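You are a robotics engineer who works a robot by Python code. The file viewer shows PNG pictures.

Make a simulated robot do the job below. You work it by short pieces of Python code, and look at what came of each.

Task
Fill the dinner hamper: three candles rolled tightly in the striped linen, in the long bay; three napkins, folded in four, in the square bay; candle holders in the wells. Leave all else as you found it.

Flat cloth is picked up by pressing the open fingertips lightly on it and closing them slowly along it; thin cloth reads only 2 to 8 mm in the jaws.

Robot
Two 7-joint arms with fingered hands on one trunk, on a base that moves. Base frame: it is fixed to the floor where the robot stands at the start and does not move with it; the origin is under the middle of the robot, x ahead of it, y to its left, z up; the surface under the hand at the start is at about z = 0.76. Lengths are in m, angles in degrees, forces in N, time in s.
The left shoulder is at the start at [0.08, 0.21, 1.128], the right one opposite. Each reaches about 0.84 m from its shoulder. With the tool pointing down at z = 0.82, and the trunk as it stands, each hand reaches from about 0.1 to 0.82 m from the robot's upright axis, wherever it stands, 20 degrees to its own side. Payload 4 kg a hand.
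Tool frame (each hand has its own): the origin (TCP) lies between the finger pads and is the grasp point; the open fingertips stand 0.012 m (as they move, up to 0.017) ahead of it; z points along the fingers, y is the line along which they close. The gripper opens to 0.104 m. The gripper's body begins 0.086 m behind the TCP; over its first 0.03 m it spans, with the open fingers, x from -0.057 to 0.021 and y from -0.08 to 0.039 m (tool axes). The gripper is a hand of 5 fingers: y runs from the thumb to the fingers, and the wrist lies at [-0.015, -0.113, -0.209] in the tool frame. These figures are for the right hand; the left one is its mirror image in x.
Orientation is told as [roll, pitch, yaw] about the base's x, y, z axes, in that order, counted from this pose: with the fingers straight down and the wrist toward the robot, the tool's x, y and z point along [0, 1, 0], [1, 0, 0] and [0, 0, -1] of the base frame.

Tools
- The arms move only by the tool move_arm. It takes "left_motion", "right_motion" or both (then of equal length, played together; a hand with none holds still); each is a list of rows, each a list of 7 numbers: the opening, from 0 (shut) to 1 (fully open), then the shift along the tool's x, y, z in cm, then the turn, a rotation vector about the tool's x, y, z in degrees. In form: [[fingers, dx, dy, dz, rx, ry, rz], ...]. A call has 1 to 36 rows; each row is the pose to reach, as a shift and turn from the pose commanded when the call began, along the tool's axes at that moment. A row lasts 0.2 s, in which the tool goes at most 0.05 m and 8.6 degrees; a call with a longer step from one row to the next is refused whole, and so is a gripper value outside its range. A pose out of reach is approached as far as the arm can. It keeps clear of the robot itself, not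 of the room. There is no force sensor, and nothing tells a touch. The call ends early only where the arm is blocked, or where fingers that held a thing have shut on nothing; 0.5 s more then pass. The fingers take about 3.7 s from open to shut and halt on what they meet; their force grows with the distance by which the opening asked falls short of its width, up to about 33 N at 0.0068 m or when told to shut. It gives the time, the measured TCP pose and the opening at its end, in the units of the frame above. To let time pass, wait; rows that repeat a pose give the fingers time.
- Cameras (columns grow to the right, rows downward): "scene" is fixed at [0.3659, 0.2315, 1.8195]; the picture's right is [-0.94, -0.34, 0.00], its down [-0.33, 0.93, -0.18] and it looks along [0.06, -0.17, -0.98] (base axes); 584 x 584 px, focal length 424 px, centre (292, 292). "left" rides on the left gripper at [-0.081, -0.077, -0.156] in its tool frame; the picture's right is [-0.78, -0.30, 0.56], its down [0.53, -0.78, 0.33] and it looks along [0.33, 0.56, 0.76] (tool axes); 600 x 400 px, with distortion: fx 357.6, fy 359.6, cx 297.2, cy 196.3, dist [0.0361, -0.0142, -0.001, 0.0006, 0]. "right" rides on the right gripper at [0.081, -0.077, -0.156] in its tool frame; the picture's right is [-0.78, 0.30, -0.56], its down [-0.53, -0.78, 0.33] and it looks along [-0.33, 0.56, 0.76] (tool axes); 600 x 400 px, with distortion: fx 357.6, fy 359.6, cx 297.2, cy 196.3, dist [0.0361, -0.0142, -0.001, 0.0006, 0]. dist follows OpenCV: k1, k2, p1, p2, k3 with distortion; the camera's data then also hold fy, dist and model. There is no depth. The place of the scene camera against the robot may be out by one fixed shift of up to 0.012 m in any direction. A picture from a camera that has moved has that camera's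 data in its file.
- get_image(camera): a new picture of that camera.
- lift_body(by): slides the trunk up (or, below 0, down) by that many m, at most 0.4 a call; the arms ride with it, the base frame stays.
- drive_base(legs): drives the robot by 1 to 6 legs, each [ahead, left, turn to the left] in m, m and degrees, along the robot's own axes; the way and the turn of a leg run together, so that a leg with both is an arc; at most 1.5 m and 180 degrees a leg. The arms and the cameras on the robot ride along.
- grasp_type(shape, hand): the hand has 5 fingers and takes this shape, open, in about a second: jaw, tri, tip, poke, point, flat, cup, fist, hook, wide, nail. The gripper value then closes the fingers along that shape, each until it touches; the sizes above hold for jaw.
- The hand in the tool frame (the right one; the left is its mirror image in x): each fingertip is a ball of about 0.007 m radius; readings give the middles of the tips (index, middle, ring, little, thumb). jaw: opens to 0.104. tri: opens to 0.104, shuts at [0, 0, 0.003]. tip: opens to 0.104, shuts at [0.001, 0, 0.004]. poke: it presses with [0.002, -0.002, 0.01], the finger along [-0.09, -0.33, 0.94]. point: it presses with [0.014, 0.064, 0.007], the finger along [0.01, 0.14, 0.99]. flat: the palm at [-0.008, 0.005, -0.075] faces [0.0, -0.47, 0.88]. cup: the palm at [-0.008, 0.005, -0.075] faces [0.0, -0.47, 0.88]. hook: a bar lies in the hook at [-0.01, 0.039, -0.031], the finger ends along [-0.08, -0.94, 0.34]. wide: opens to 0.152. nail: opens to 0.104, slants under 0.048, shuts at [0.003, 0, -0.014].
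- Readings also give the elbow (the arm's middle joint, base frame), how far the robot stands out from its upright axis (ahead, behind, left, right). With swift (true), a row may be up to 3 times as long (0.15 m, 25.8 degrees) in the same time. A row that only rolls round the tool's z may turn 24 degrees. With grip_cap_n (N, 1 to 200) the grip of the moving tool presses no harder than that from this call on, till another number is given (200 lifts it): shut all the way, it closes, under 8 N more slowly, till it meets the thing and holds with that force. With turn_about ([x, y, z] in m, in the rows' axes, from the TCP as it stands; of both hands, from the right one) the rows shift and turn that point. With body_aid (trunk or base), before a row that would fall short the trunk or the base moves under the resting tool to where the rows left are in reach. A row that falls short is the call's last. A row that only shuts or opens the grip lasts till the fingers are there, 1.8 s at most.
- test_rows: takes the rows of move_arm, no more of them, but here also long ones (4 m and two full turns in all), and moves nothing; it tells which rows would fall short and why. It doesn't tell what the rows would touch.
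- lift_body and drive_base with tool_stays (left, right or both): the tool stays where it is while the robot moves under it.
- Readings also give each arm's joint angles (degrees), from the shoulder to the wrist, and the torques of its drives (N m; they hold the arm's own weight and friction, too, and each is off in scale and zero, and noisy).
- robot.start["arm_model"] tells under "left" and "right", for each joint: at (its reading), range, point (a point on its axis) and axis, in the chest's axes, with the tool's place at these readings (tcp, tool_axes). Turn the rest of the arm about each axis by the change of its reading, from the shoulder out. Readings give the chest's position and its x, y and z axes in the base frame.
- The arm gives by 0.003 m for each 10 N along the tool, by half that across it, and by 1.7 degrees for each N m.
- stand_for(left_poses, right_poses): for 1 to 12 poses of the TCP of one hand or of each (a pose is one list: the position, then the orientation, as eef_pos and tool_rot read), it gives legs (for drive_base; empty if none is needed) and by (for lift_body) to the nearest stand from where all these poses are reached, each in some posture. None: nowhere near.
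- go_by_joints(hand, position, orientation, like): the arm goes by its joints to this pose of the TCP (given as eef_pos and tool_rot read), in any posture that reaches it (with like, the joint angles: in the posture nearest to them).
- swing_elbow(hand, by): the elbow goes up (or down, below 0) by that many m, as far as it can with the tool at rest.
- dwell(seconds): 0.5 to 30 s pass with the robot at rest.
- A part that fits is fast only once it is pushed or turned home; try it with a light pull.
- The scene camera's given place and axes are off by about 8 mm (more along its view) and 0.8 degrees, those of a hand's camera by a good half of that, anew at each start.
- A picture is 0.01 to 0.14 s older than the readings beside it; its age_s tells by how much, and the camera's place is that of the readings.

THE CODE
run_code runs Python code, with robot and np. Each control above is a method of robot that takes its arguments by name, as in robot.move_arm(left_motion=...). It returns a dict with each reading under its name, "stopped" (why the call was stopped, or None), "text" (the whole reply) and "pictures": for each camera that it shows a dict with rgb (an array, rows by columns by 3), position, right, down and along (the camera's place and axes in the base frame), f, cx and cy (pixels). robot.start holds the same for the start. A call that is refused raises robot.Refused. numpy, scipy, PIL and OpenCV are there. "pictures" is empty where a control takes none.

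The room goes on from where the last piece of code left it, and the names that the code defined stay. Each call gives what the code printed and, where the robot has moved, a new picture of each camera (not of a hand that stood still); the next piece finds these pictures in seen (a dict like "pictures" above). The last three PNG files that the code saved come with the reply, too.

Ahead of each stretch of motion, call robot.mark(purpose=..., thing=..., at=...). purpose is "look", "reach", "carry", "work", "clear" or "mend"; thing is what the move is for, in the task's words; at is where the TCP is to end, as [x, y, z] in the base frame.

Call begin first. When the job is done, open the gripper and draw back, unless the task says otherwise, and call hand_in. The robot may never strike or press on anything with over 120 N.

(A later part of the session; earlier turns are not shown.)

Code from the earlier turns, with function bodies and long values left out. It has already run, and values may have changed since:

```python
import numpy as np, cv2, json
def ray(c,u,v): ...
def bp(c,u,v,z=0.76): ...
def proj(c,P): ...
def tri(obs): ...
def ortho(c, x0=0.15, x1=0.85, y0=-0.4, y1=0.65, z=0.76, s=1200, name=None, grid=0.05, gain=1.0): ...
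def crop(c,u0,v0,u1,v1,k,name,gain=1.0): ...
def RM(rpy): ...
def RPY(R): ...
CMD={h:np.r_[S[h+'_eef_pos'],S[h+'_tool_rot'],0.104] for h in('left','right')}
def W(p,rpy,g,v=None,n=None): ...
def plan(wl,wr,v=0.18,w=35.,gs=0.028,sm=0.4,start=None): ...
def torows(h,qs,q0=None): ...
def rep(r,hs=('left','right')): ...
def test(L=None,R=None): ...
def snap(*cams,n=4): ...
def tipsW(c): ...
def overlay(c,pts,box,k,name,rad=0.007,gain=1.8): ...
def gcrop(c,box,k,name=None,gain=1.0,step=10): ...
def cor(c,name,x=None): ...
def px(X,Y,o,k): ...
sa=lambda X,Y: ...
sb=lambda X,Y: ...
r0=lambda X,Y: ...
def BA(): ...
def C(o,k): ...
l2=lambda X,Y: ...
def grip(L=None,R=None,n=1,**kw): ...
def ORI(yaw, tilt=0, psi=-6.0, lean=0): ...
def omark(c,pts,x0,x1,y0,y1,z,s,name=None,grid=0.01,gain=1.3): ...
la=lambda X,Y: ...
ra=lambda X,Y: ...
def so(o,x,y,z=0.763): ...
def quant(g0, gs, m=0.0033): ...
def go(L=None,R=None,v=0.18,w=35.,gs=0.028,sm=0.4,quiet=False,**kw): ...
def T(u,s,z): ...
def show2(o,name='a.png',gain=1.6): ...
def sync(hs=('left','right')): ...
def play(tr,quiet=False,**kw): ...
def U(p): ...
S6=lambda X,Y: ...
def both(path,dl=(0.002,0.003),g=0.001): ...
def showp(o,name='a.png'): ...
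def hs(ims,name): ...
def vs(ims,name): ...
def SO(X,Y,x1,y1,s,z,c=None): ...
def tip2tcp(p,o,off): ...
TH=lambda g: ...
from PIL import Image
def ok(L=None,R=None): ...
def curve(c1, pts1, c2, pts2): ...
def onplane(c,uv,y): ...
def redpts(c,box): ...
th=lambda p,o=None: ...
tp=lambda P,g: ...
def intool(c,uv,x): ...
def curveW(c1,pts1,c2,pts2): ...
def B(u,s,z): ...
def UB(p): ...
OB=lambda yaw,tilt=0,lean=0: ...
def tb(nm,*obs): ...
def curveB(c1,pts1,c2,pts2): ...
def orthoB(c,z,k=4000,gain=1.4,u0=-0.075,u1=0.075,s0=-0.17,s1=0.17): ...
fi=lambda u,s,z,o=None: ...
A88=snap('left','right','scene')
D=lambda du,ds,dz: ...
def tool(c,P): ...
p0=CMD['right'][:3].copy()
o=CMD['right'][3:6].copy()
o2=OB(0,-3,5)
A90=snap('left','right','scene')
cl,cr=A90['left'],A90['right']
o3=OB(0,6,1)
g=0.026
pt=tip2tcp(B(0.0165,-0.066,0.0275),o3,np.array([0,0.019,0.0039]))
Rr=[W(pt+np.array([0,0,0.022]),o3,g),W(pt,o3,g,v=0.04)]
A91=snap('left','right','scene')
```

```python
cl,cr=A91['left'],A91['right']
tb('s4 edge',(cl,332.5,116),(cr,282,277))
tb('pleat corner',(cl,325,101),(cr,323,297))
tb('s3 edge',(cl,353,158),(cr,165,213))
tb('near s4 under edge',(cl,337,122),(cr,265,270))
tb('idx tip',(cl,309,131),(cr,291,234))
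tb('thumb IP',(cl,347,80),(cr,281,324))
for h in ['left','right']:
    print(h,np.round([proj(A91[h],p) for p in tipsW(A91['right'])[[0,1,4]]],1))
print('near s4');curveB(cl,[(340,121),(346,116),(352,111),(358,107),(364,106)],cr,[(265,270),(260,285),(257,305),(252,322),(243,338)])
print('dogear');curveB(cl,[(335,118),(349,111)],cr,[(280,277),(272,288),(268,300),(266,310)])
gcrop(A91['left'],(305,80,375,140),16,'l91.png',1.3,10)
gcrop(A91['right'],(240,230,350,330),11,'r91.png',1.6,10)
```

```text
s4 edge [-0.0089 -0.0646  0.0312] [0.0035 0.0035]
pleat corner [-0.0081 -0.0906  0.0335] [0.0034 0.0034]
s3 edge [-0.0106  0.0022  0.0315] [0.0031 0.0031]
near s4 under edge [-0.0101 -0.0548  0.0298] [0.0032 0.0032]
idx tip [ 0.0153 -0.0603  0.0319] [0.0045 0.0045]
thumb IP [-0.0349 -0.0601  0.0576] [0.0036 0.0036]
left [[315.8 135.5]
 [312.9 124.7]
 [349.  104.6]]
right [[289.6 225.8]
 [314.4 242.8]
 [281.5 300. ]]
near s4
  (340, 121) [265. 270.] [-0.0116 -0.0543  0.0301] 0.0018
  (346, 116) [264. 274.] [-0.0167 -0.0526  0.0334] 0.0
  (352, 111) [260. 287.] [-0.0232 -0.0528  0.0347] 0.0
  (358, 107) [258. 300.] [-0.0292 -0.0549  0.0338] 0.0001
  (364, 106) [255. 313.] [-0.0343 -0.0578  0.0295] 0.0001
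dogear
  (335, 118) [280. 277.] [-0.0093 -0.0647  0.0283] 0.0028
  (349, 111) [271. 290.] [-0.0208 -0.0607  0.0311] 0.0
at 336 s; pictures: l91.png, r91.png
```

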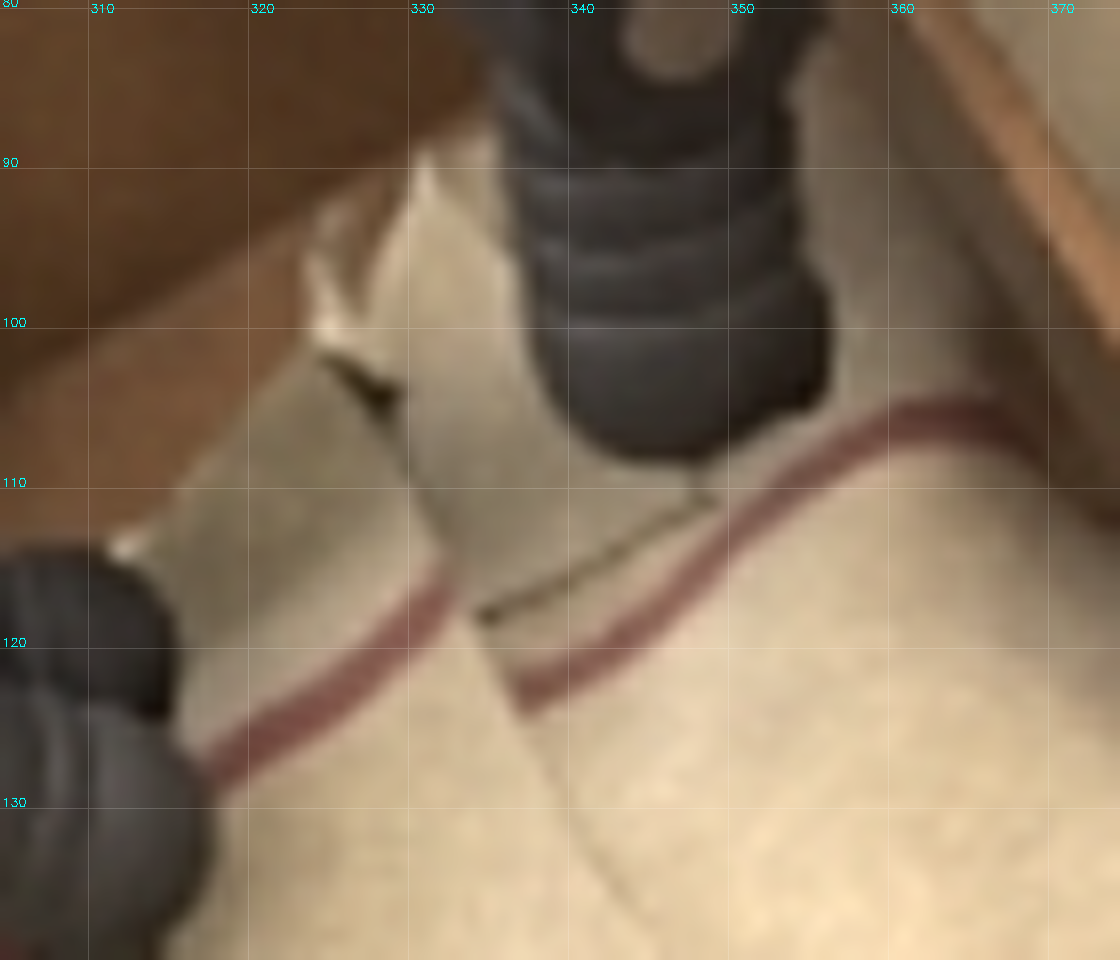

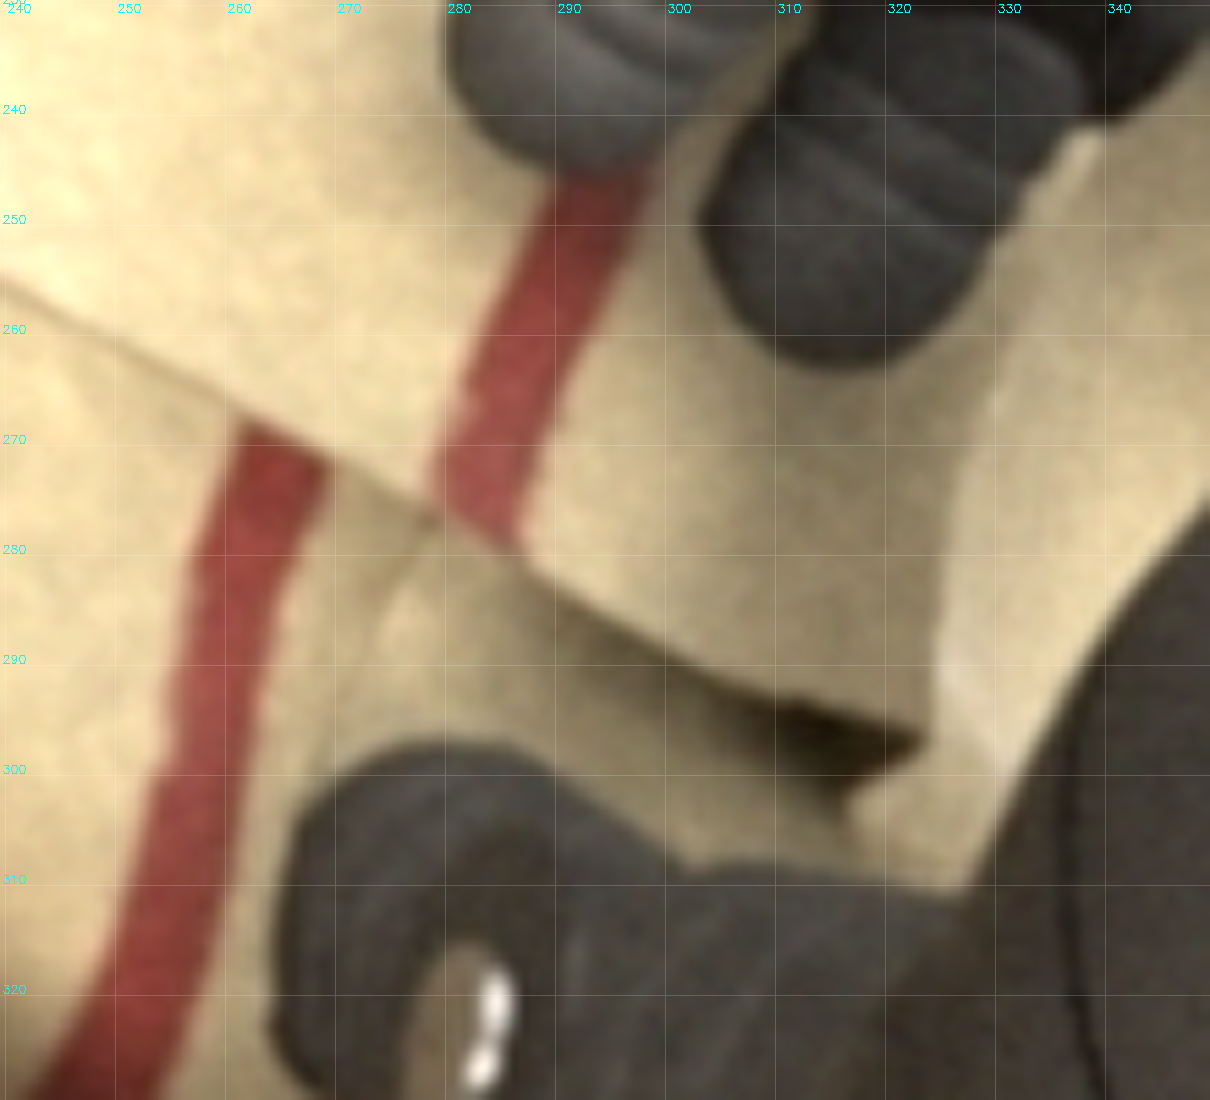

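```python
th=lambda u,s,z,o,g: tip2tcp(B(u,s,z),o,np.array([0,-(g/2+0.007),0.003]))
o4=OB(0,-25,8)
p0=CMD['right'][:3].copy();o=CMD['right'][3:6].copy()
Rr=[W(p0+np.array([0,0,0.03]),o,0.026),W(th(-0.010,0.048,0.056,o4,0.028),o4,0.028),W(th(-0.009,0.050,0.0315,o4,0.028),o4,0.028,v=0.05)]
print(ok(None,Rr))
for w in Rr: print(UB(w['q'][:3]))
print(UB(Rr[-1]['q'][:3]+RM(o4)@np.array([0.0088,0.021,0.004])),UB(Rr[-1]['q'][:3]+RM(o4)@np.array([-0.0088,0.021,0.004])))
print('L tips',np.round([UB(p) for p in tipsW(A91['left'])],4))
RL=RM(CMD['left'][3:6]);pl=CMD['left'][:3]
for nm,q in [('L DIP',(-0.009,0.0164,-0.0086)),('L PIP',(-0.009,0.0264,-0.0323)),('L MCP',(-0.009,0.03,-0.075)),('L cam',(-0.081,-0.077,-0.156))]: print(nm,UB(pl+RL@np.array(q)))
pr=Rr[-1]['q'][:3]
for nm,q in [('R DIP',(0.009,0.03,-0.0086)),('R PIP',(0.009,0.036,-0.034)),('R MCP',(0.012,0.03,-0.075)),('R cam',(0.081,-0.077,-0.156))]: print(nm,UB(pr+RM(o4)@np.array(q)))
```

```text
OK
[-0.002  -0.0661  0.0634]
[0.0078 0.0476 0.0676]
[0.0088 0.0496 0.0431]
[0.029  0.0589 0.0495] [0.03   0.0414 0.0472]
L tips [[0.0283 0.0976 0.0739]
 [0.0439 0.0988 0.072 ]
 [0.0693 0.1268 0.1304]
 [0.0818 0.1287 0.1344]
 [0.0349 0.1073 0.0722]]
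L DIP [0.0288 0.0904 0.0867]
L PIP [0.0324 0.0869 0.1119]
L MCP [0.0383 0.0944 0.1537]
L cam [-0.026   0.2188  0.2138]
R DIP [0.0318 0.0573 0.0646]
R PIP [0.0266 0.0538 0.0899]
R MCP [0.0039 0.051  0.1246]
R cam [-0.1311  0.1081  0.1608]
at 336 s; pictures: scene
```

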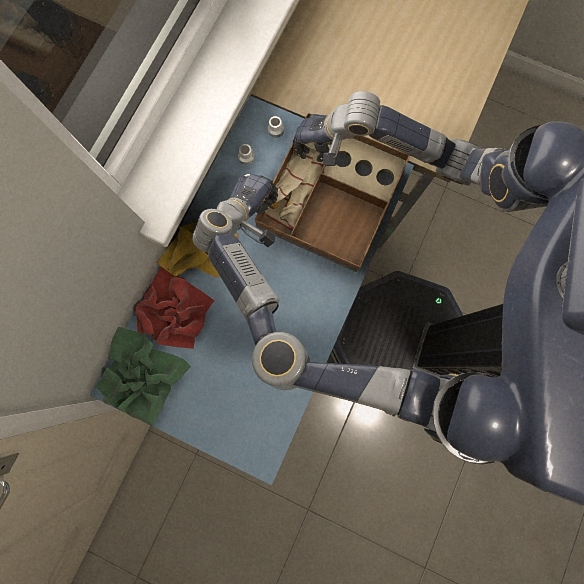

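```python
robot.mark(purpose='reach',thing='striped linen',at=[float(a) for a in Rr[-1]['q'][:3]])
r=go(None,Rr,v=0.12,sm=0.3)
A92=snap('left','right','scene')
print(np.round([UB(p) for p in tipsW(A92['right'])],4))
gcrop(A92['left'],(260,120,460,320),5,'l92.png',1.3,20)
gcrop(A92['right'],(160,140,400,380),4,'r92.png',1.6,20)
```

```text
right pos [ 0.5144 -0.174   0.808 ] rot [7.9, -24.9, -4.6] gap 0.0268 err mm [-0.1 -0.2 -0.1] 
   J [73.5, -10.0, -68.6, 112.6, 3.3, -47.4, -6.0] T [-0.26, 0.09, -0.47, 5.54, 0.23, 0.97, -0.06]
t 338.2 stopped None
[[ 0.0292  0.0595  0.0495]
 [ 0.0305  0.0412  0.0471]
 [-0.0196  0.0171  0.0867]
 [-0.0219  0.0047  0.0913]
 [-0.0104  0.049   0.0302]]
at 338 s; pictures: scene, right, l92.png, r92.png
```

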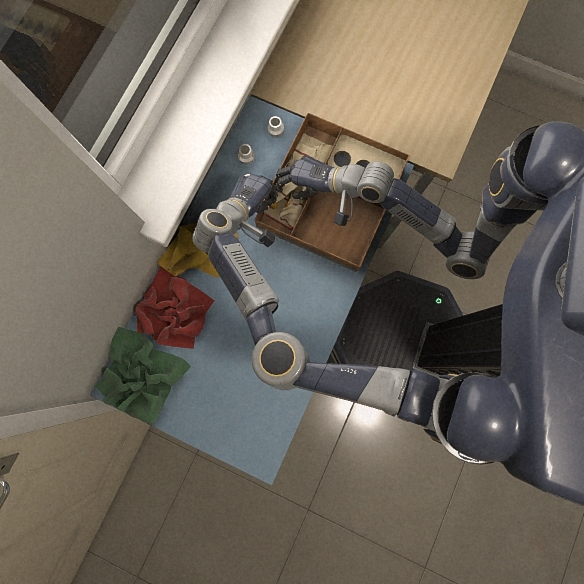

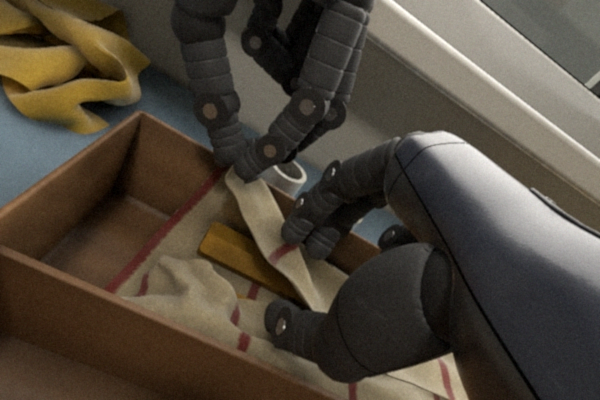

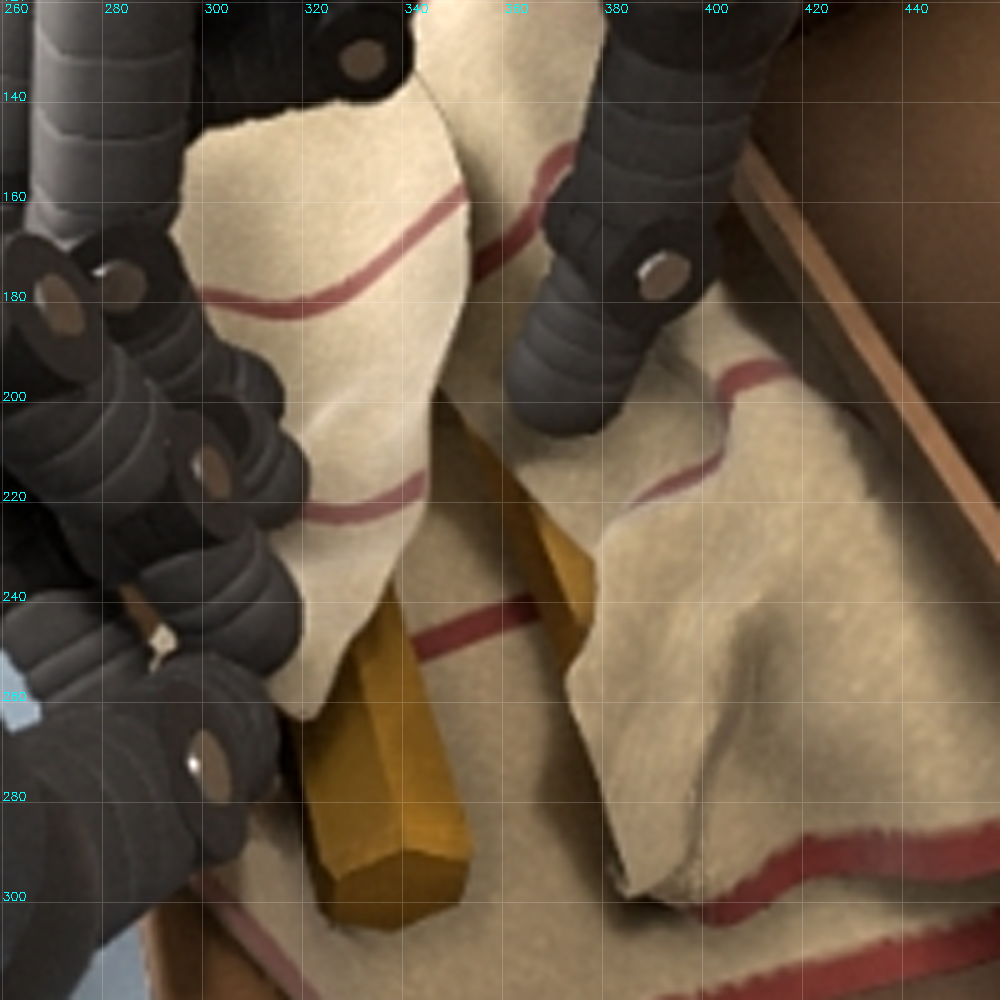

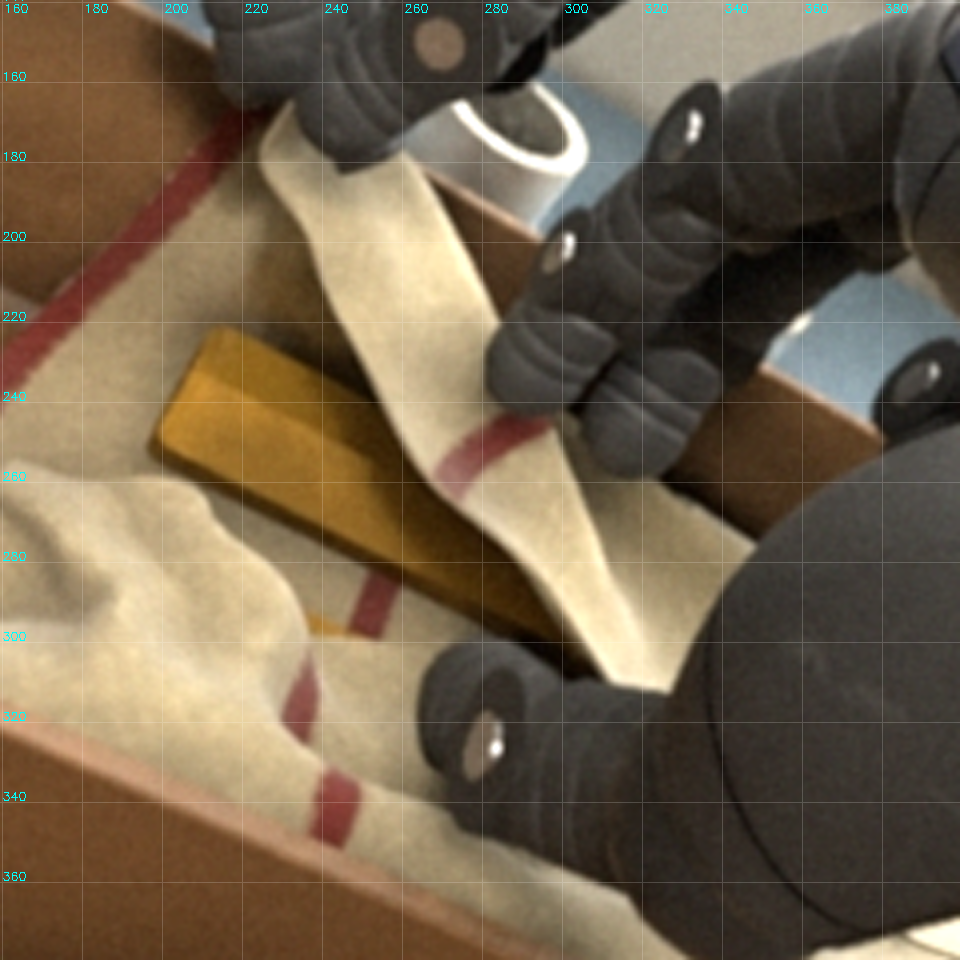

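```python
Rr=[W(th(0.001,0.050,0.0305,o4,0.016),o4,0.016,n=4),W(th(0.010,0.049,0.029,o4,0.008),o4,0.008,n=3)]
print(ok(None,Rr))
robot.mark(purpose='reach',thing='striped linen',at=[float(a) for a in Rr[-1]['q'][:3]])
r=go(None,Rr,v=0.05,sm=0.1)
A93=snap('left','right','scene')
print(np.round([UB(p) for p in tipsW(A93['right'])],4))
gcrop(A93['left'],(260,100,460,320),5,'l93.png',1.3,20)
gcrop(A93['right'],(160,140,400,380),4,'r93.png',1.6,20)
```

```text
OK
right pos [ 0.5247 -0.1759  0.8016] rot [7.9, -24.9, -4.6] gap 0.013 err mm [ 0.4 -0.3  0.3] 
   J [74.8, -5.8, -72.2, 110.0, 2.9, -46.2, -1.3] T [-0.8, 0.31, 0.17, 5.73, 0.02, 1.09, -0.1]
t 340.3 stopped None
[[ 0.0291  0.0564  0.04  ]
 [ 0.0301  0.0394  0.0374]
 [-0.0117  0.0145  0.0864]
 [-0.0131  0.0031  0.0887]
 [ 0.0167  0.0492  0.0367]]
at 340 s; pictures: scene, right, l93.png, r93.png
```

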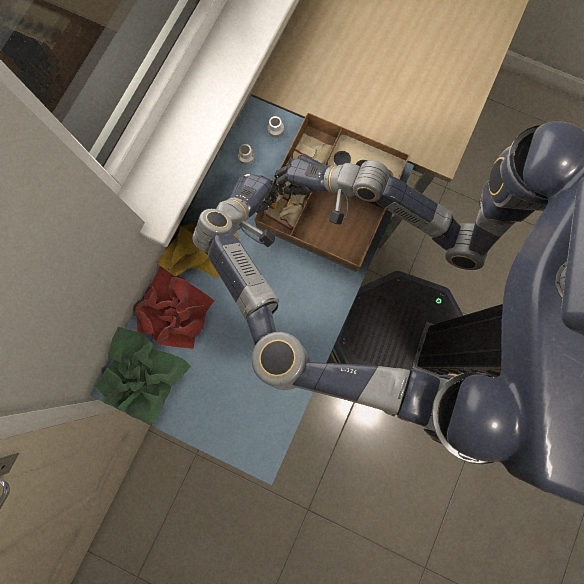

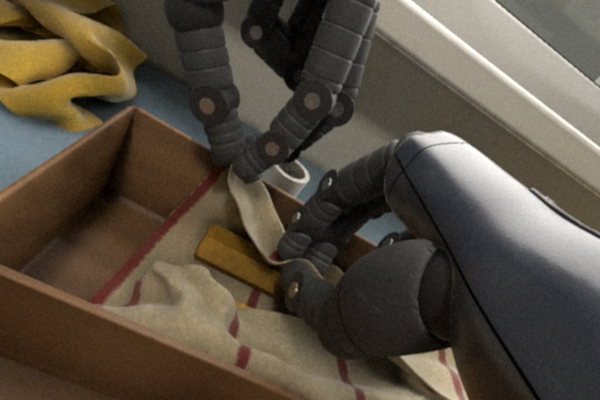

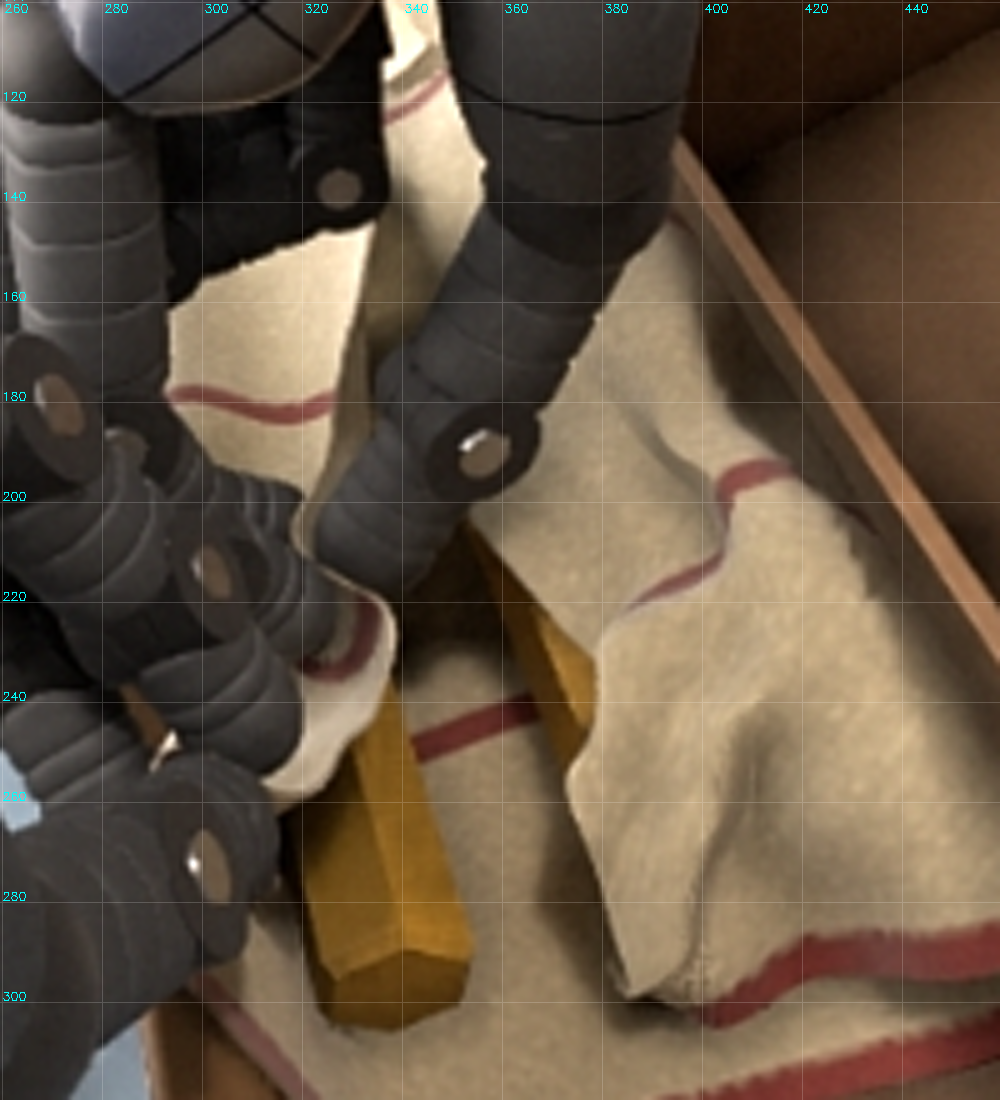

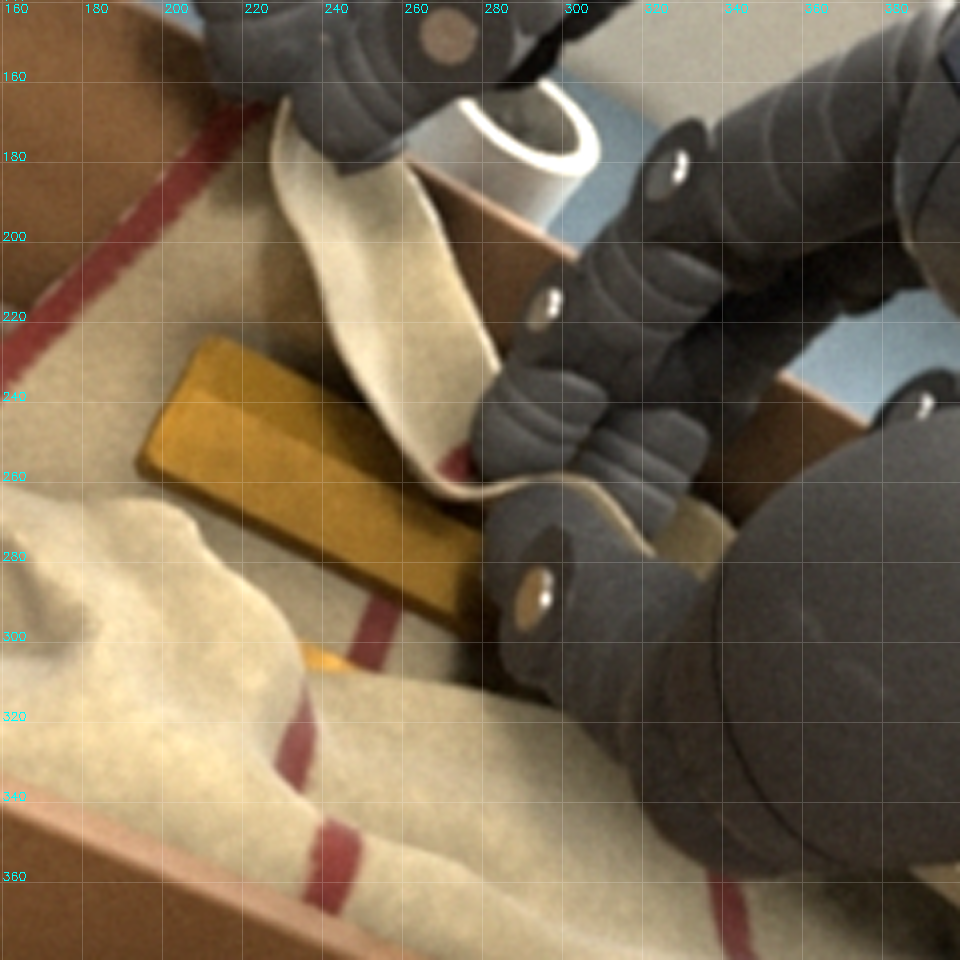

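```python
o5=OB(0,-25,3)
g=0.0145
Rr=[W(th(0.0065,0.046,0.030,o4,g),o4,g,n=3),W(th(0.0065,-0.005,0.0295,o5,g),o5,g,v=0.04)]
print(ok(None,Rr))
robot.mark(purpose='reach',thing='striped linen',at=[float(a) for a in Rr[-1]['q'][:3]])
r=go(None,Rr,v=0.05,sm=0.1)
A94=snap('left','right','scene')
print(np.round([UB(p) for p in tipsW(A94['right'])],4))
gcrop(A94['left'],(260,80,460,320),5,'l94.png',1.3,20)
gcrop(A94['right'],(130,120,420,400),4,'r94.png',1.6,20)
```

```text
OK
right pos [ 0.5192 -0.2298  0.8031] rot [3.2, -25.1, -4.8] gap 0.0143 err mm [-0.2 -0.7 -0.1] 
   J [75.5, -5.3, -65.0, 111.2, 7.3, -47.6, -10.0] T [-0.04, 1.01, 0.16, 5.66, 0.22, 1.05, 0.0]
t 342.7 stopped None
[[ 0.032   0.0034  0.0418]
 [ 0.0329 -0.015   0.0396]
 [-0.0118 -0.0346  0.0845]
 [-0.0152 -0.0451  0.0888]
 [ 0.0052 -0.0053  0.0287]]
at 343 s; pictures: scene, right, l94.png, r94.png
```

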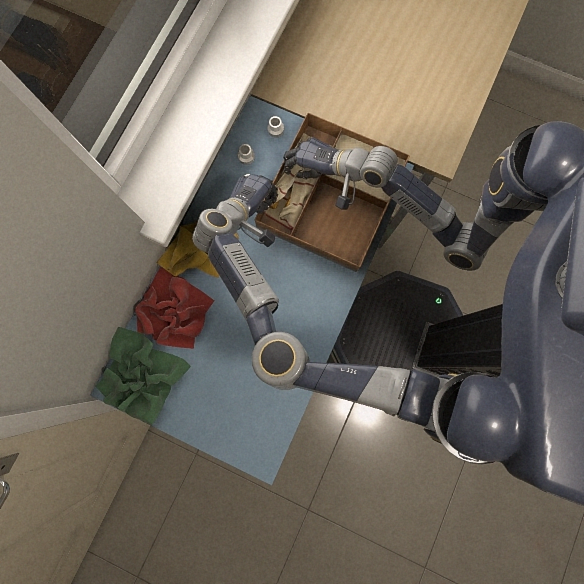

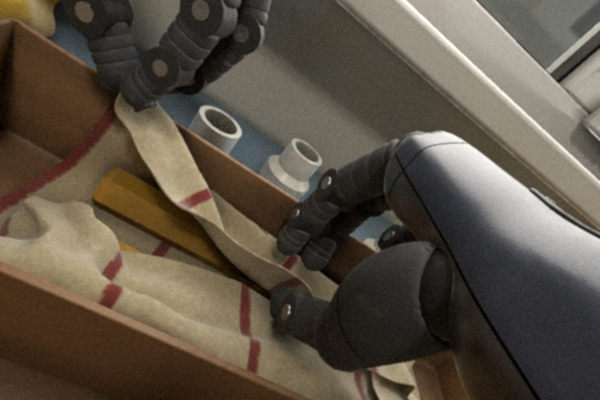

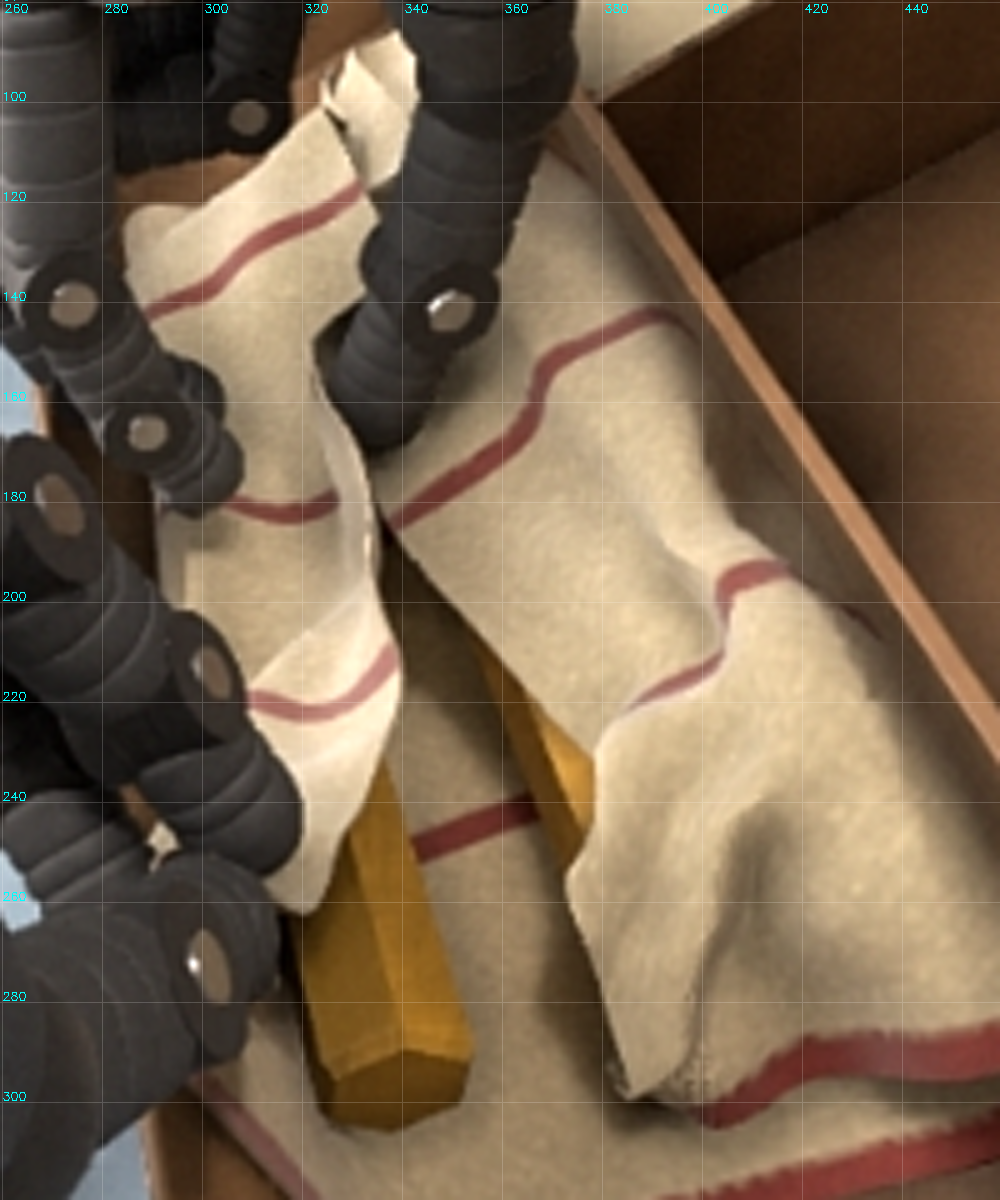

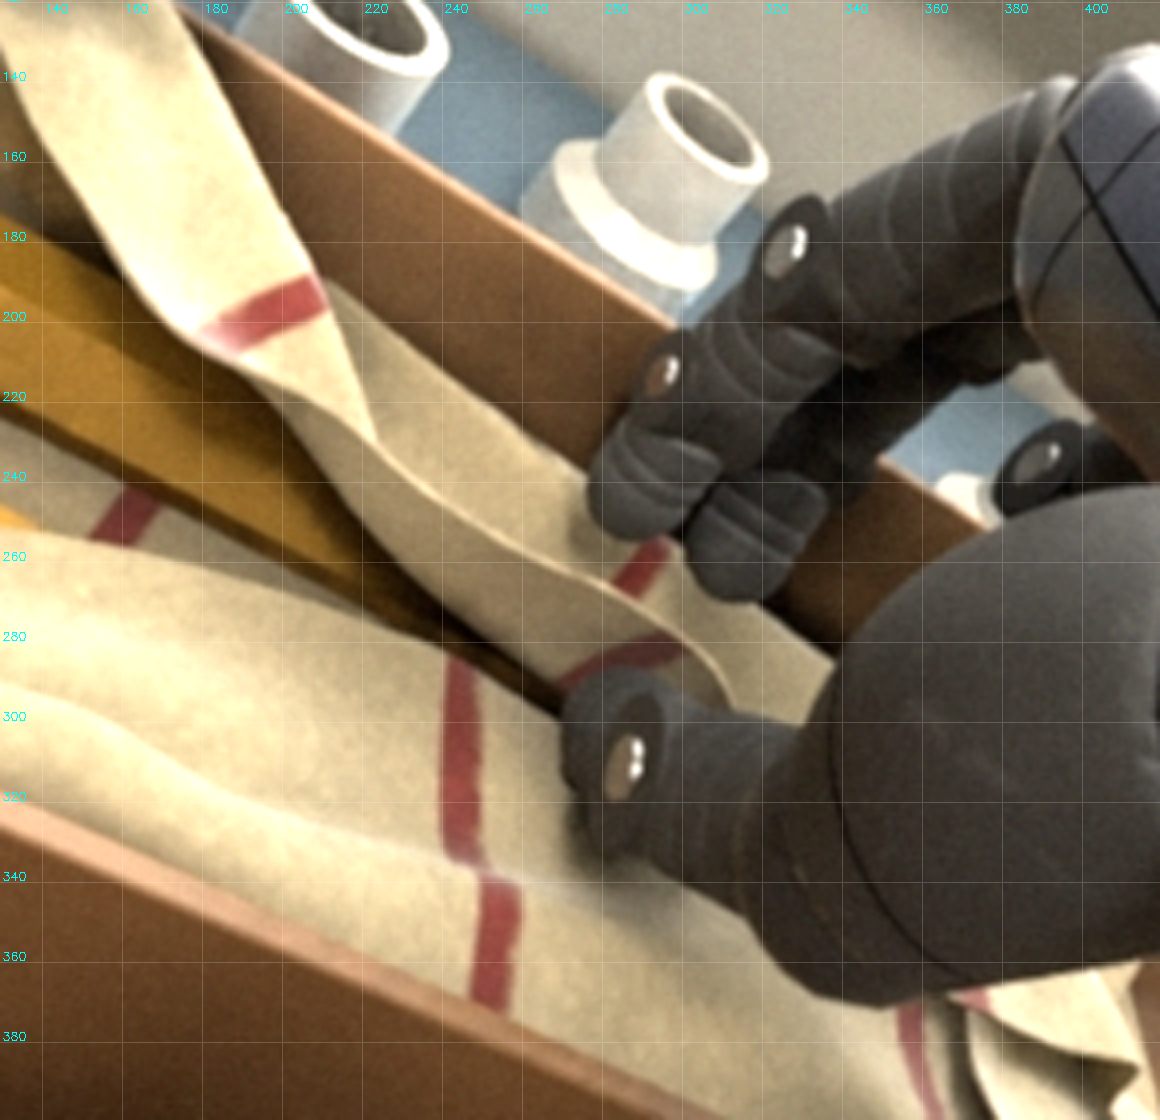

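```python
o6=OB(0,-20,2)
Rr=[W(th(0.0045,-0.066,0.0305,o6,g),o6,g,v=0.04)]
print(ok(None,Rr))
robot.mark(purpose='reach',thing='striped linen',at=[float(a) for a in Rr[-1]['q'][:3]])
r=go(None,Rr,v=0.05,sm=0.2)
A95=snap('left','right','scene')
print(np.round([UB(p) for p in tipsW(A95['right'])],4))
gcrop(A95['left'],(250,50,430,240),6,'l95.png',1.3,20)
gcrop(A95['right'],(130,120,420,400),4,'r95.png',1.6,20)
```

```text
OK
right pos [ 0.5127 -0.2908  0.8029] rot [2.0, -20.0, -4.7] gap 0.0143 err mm [-0.4 -1.  -0.3] 
   J [77.1, 6.5, -61.4, 109.6, 17.0, -56.3, -9.6] T [-0.21, 2.53, 1.26, 5.22, 0.14, 0.95, -0.12]
t 344.8 stopped None
[[ 0.0309 -0.058   0.0401]
 [ 0.0314 -0.0764  0.0383]
 [-0.0092 -0.0948  0.0873]
 [-0.0122 -0.1052  0.0921]
 [ 0.003  -0.0668  0.0297]]
at 345 s; pictures: scene, right, l95.png, r95.png
```

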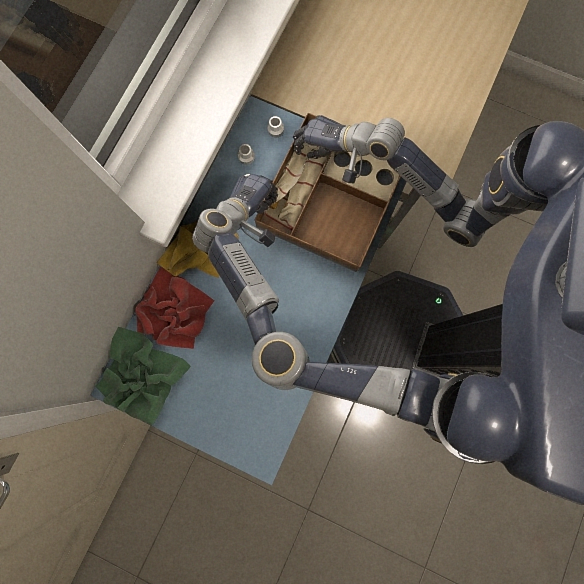

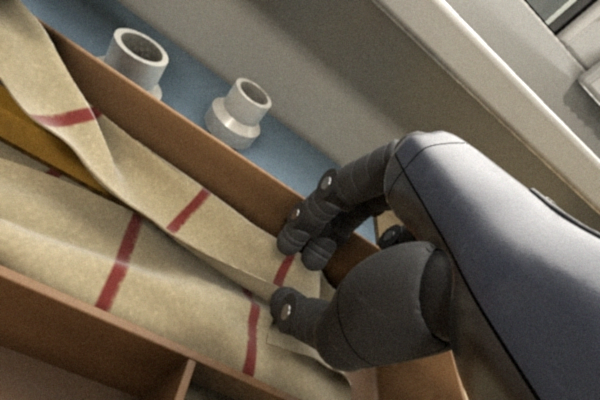

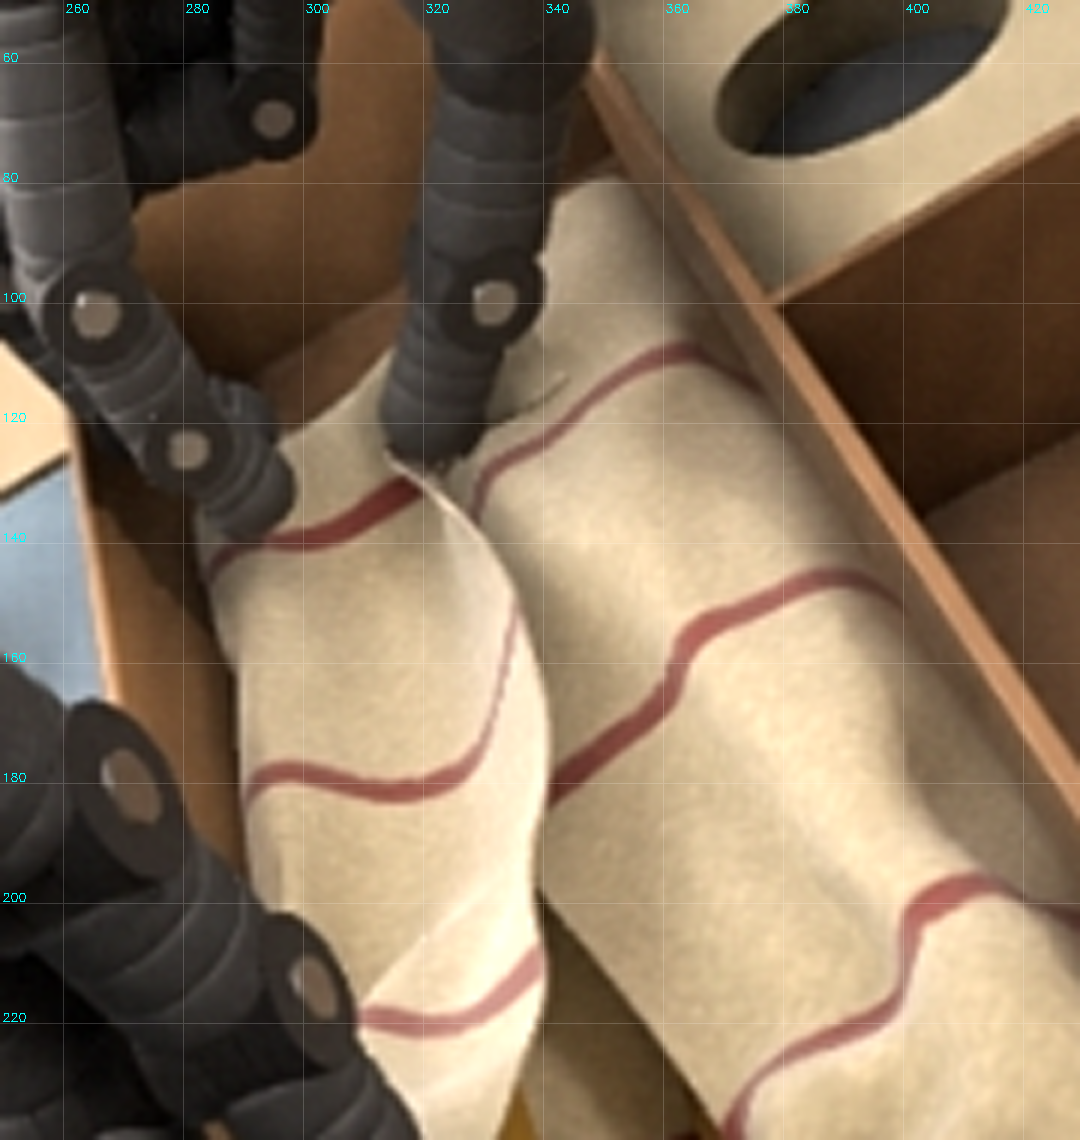

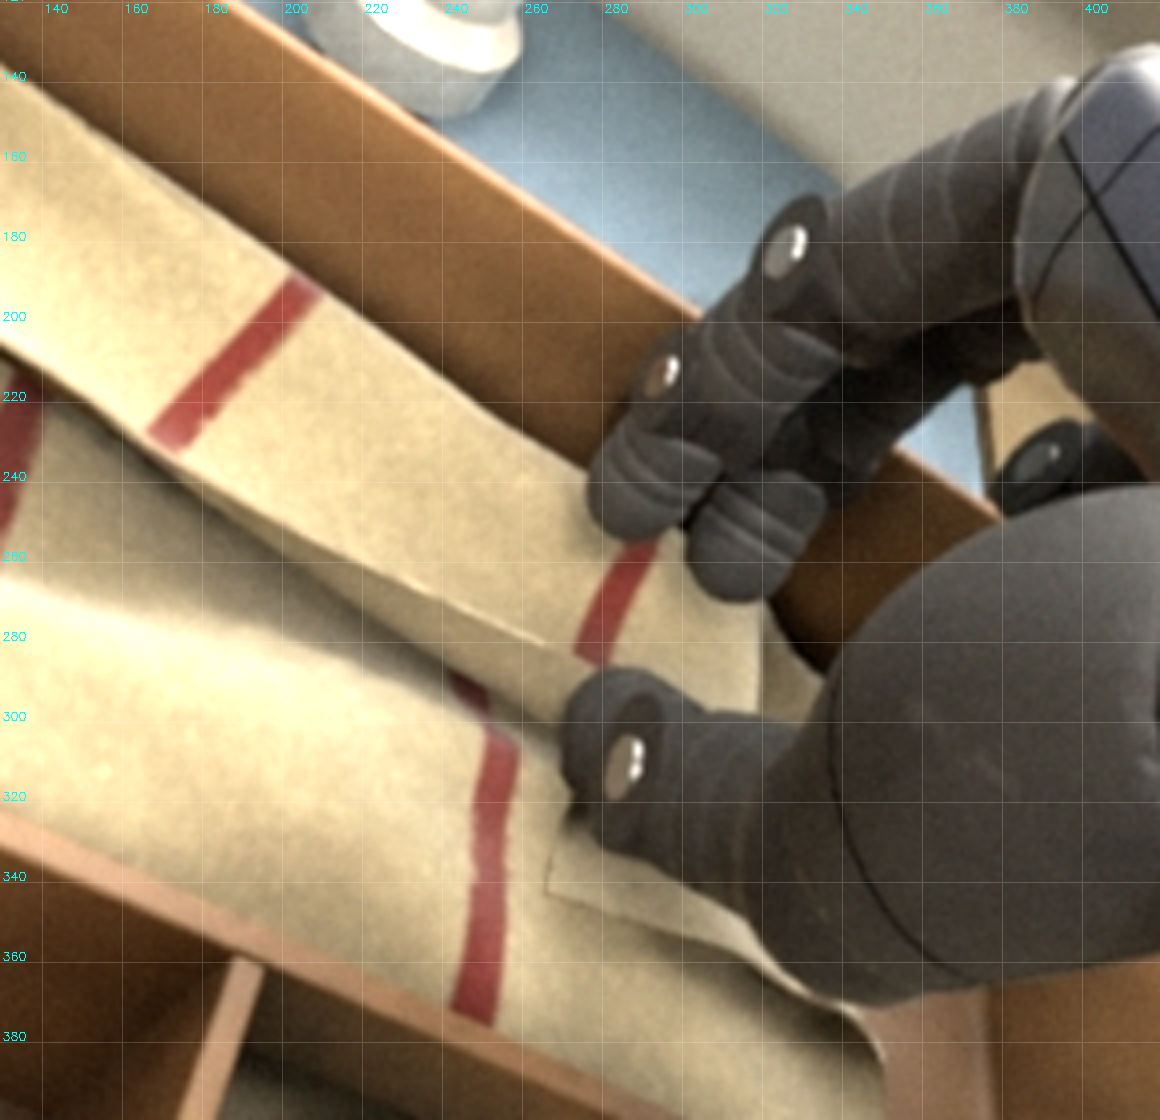

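```python
cl,cr=A95['left'],A95['right']
tb('s3 edge',(cl,335,152),(cr,171,231))
tb('s4 edge',(cl,315,126),(cr,276,285))
tb('thumb IP',(cl,331.5,100),(cr,285.5,311))
tb('DIP',(cl,281,124.5),(cr,295,212))
print('expected IP z ~', UB(A95['right']['tcp'][:3]+RM(A95['right']['tcp'][3:6])@np.array([0.008,-0.025,-0.016])))
print('edge');curveB(cl,[(336,152),(333,145),(328,137),(322,131),(315,126)],cr,[(171,231),(200,250),(235,268),(265,281),(276,286)])
gcrop(A95['left'],(290,95,360,165),15,'l95.png',1.2,10)
gcrop(A95['right'],(200,240,330,350),9,'r95.png',1.5,10)
```

```text
s3 edge [ 0.0002 -0.0047  0.0372] [0.0041 0.0041]
s4 edge [ 0.0107 -0.0659  0.0278] [0.0044 0.0044]
thumb IP [-0.0141 -0.0641  0.0438] [0.0041 0.0041]
DIP [ 0.0345 -0.0536  0.0555] [0.0031 0.0031]
expected IP z ~ [-0.0125 -0.0597  0.0446]
edge
  (336, 152) [209. 255.] [ 0.0046 -0.0252  0.0247] 0.0001
  (333, 145) [229. 265.] [ 0.0049 -0.0365  0.0245] 0.0001
  (328, 137) [254. 276.] [ 0.0066 -0.051   0.0243] 0.0001
  (322, 131) [276. 286.] [ 0.0098 -0.0658  0.0228] 0.0006
  (315, 126) [276. 286.] [ 0.0107 -0.0664  0.0273] 0.0045
at 345 s; pictures: l95.png, r95.png
```

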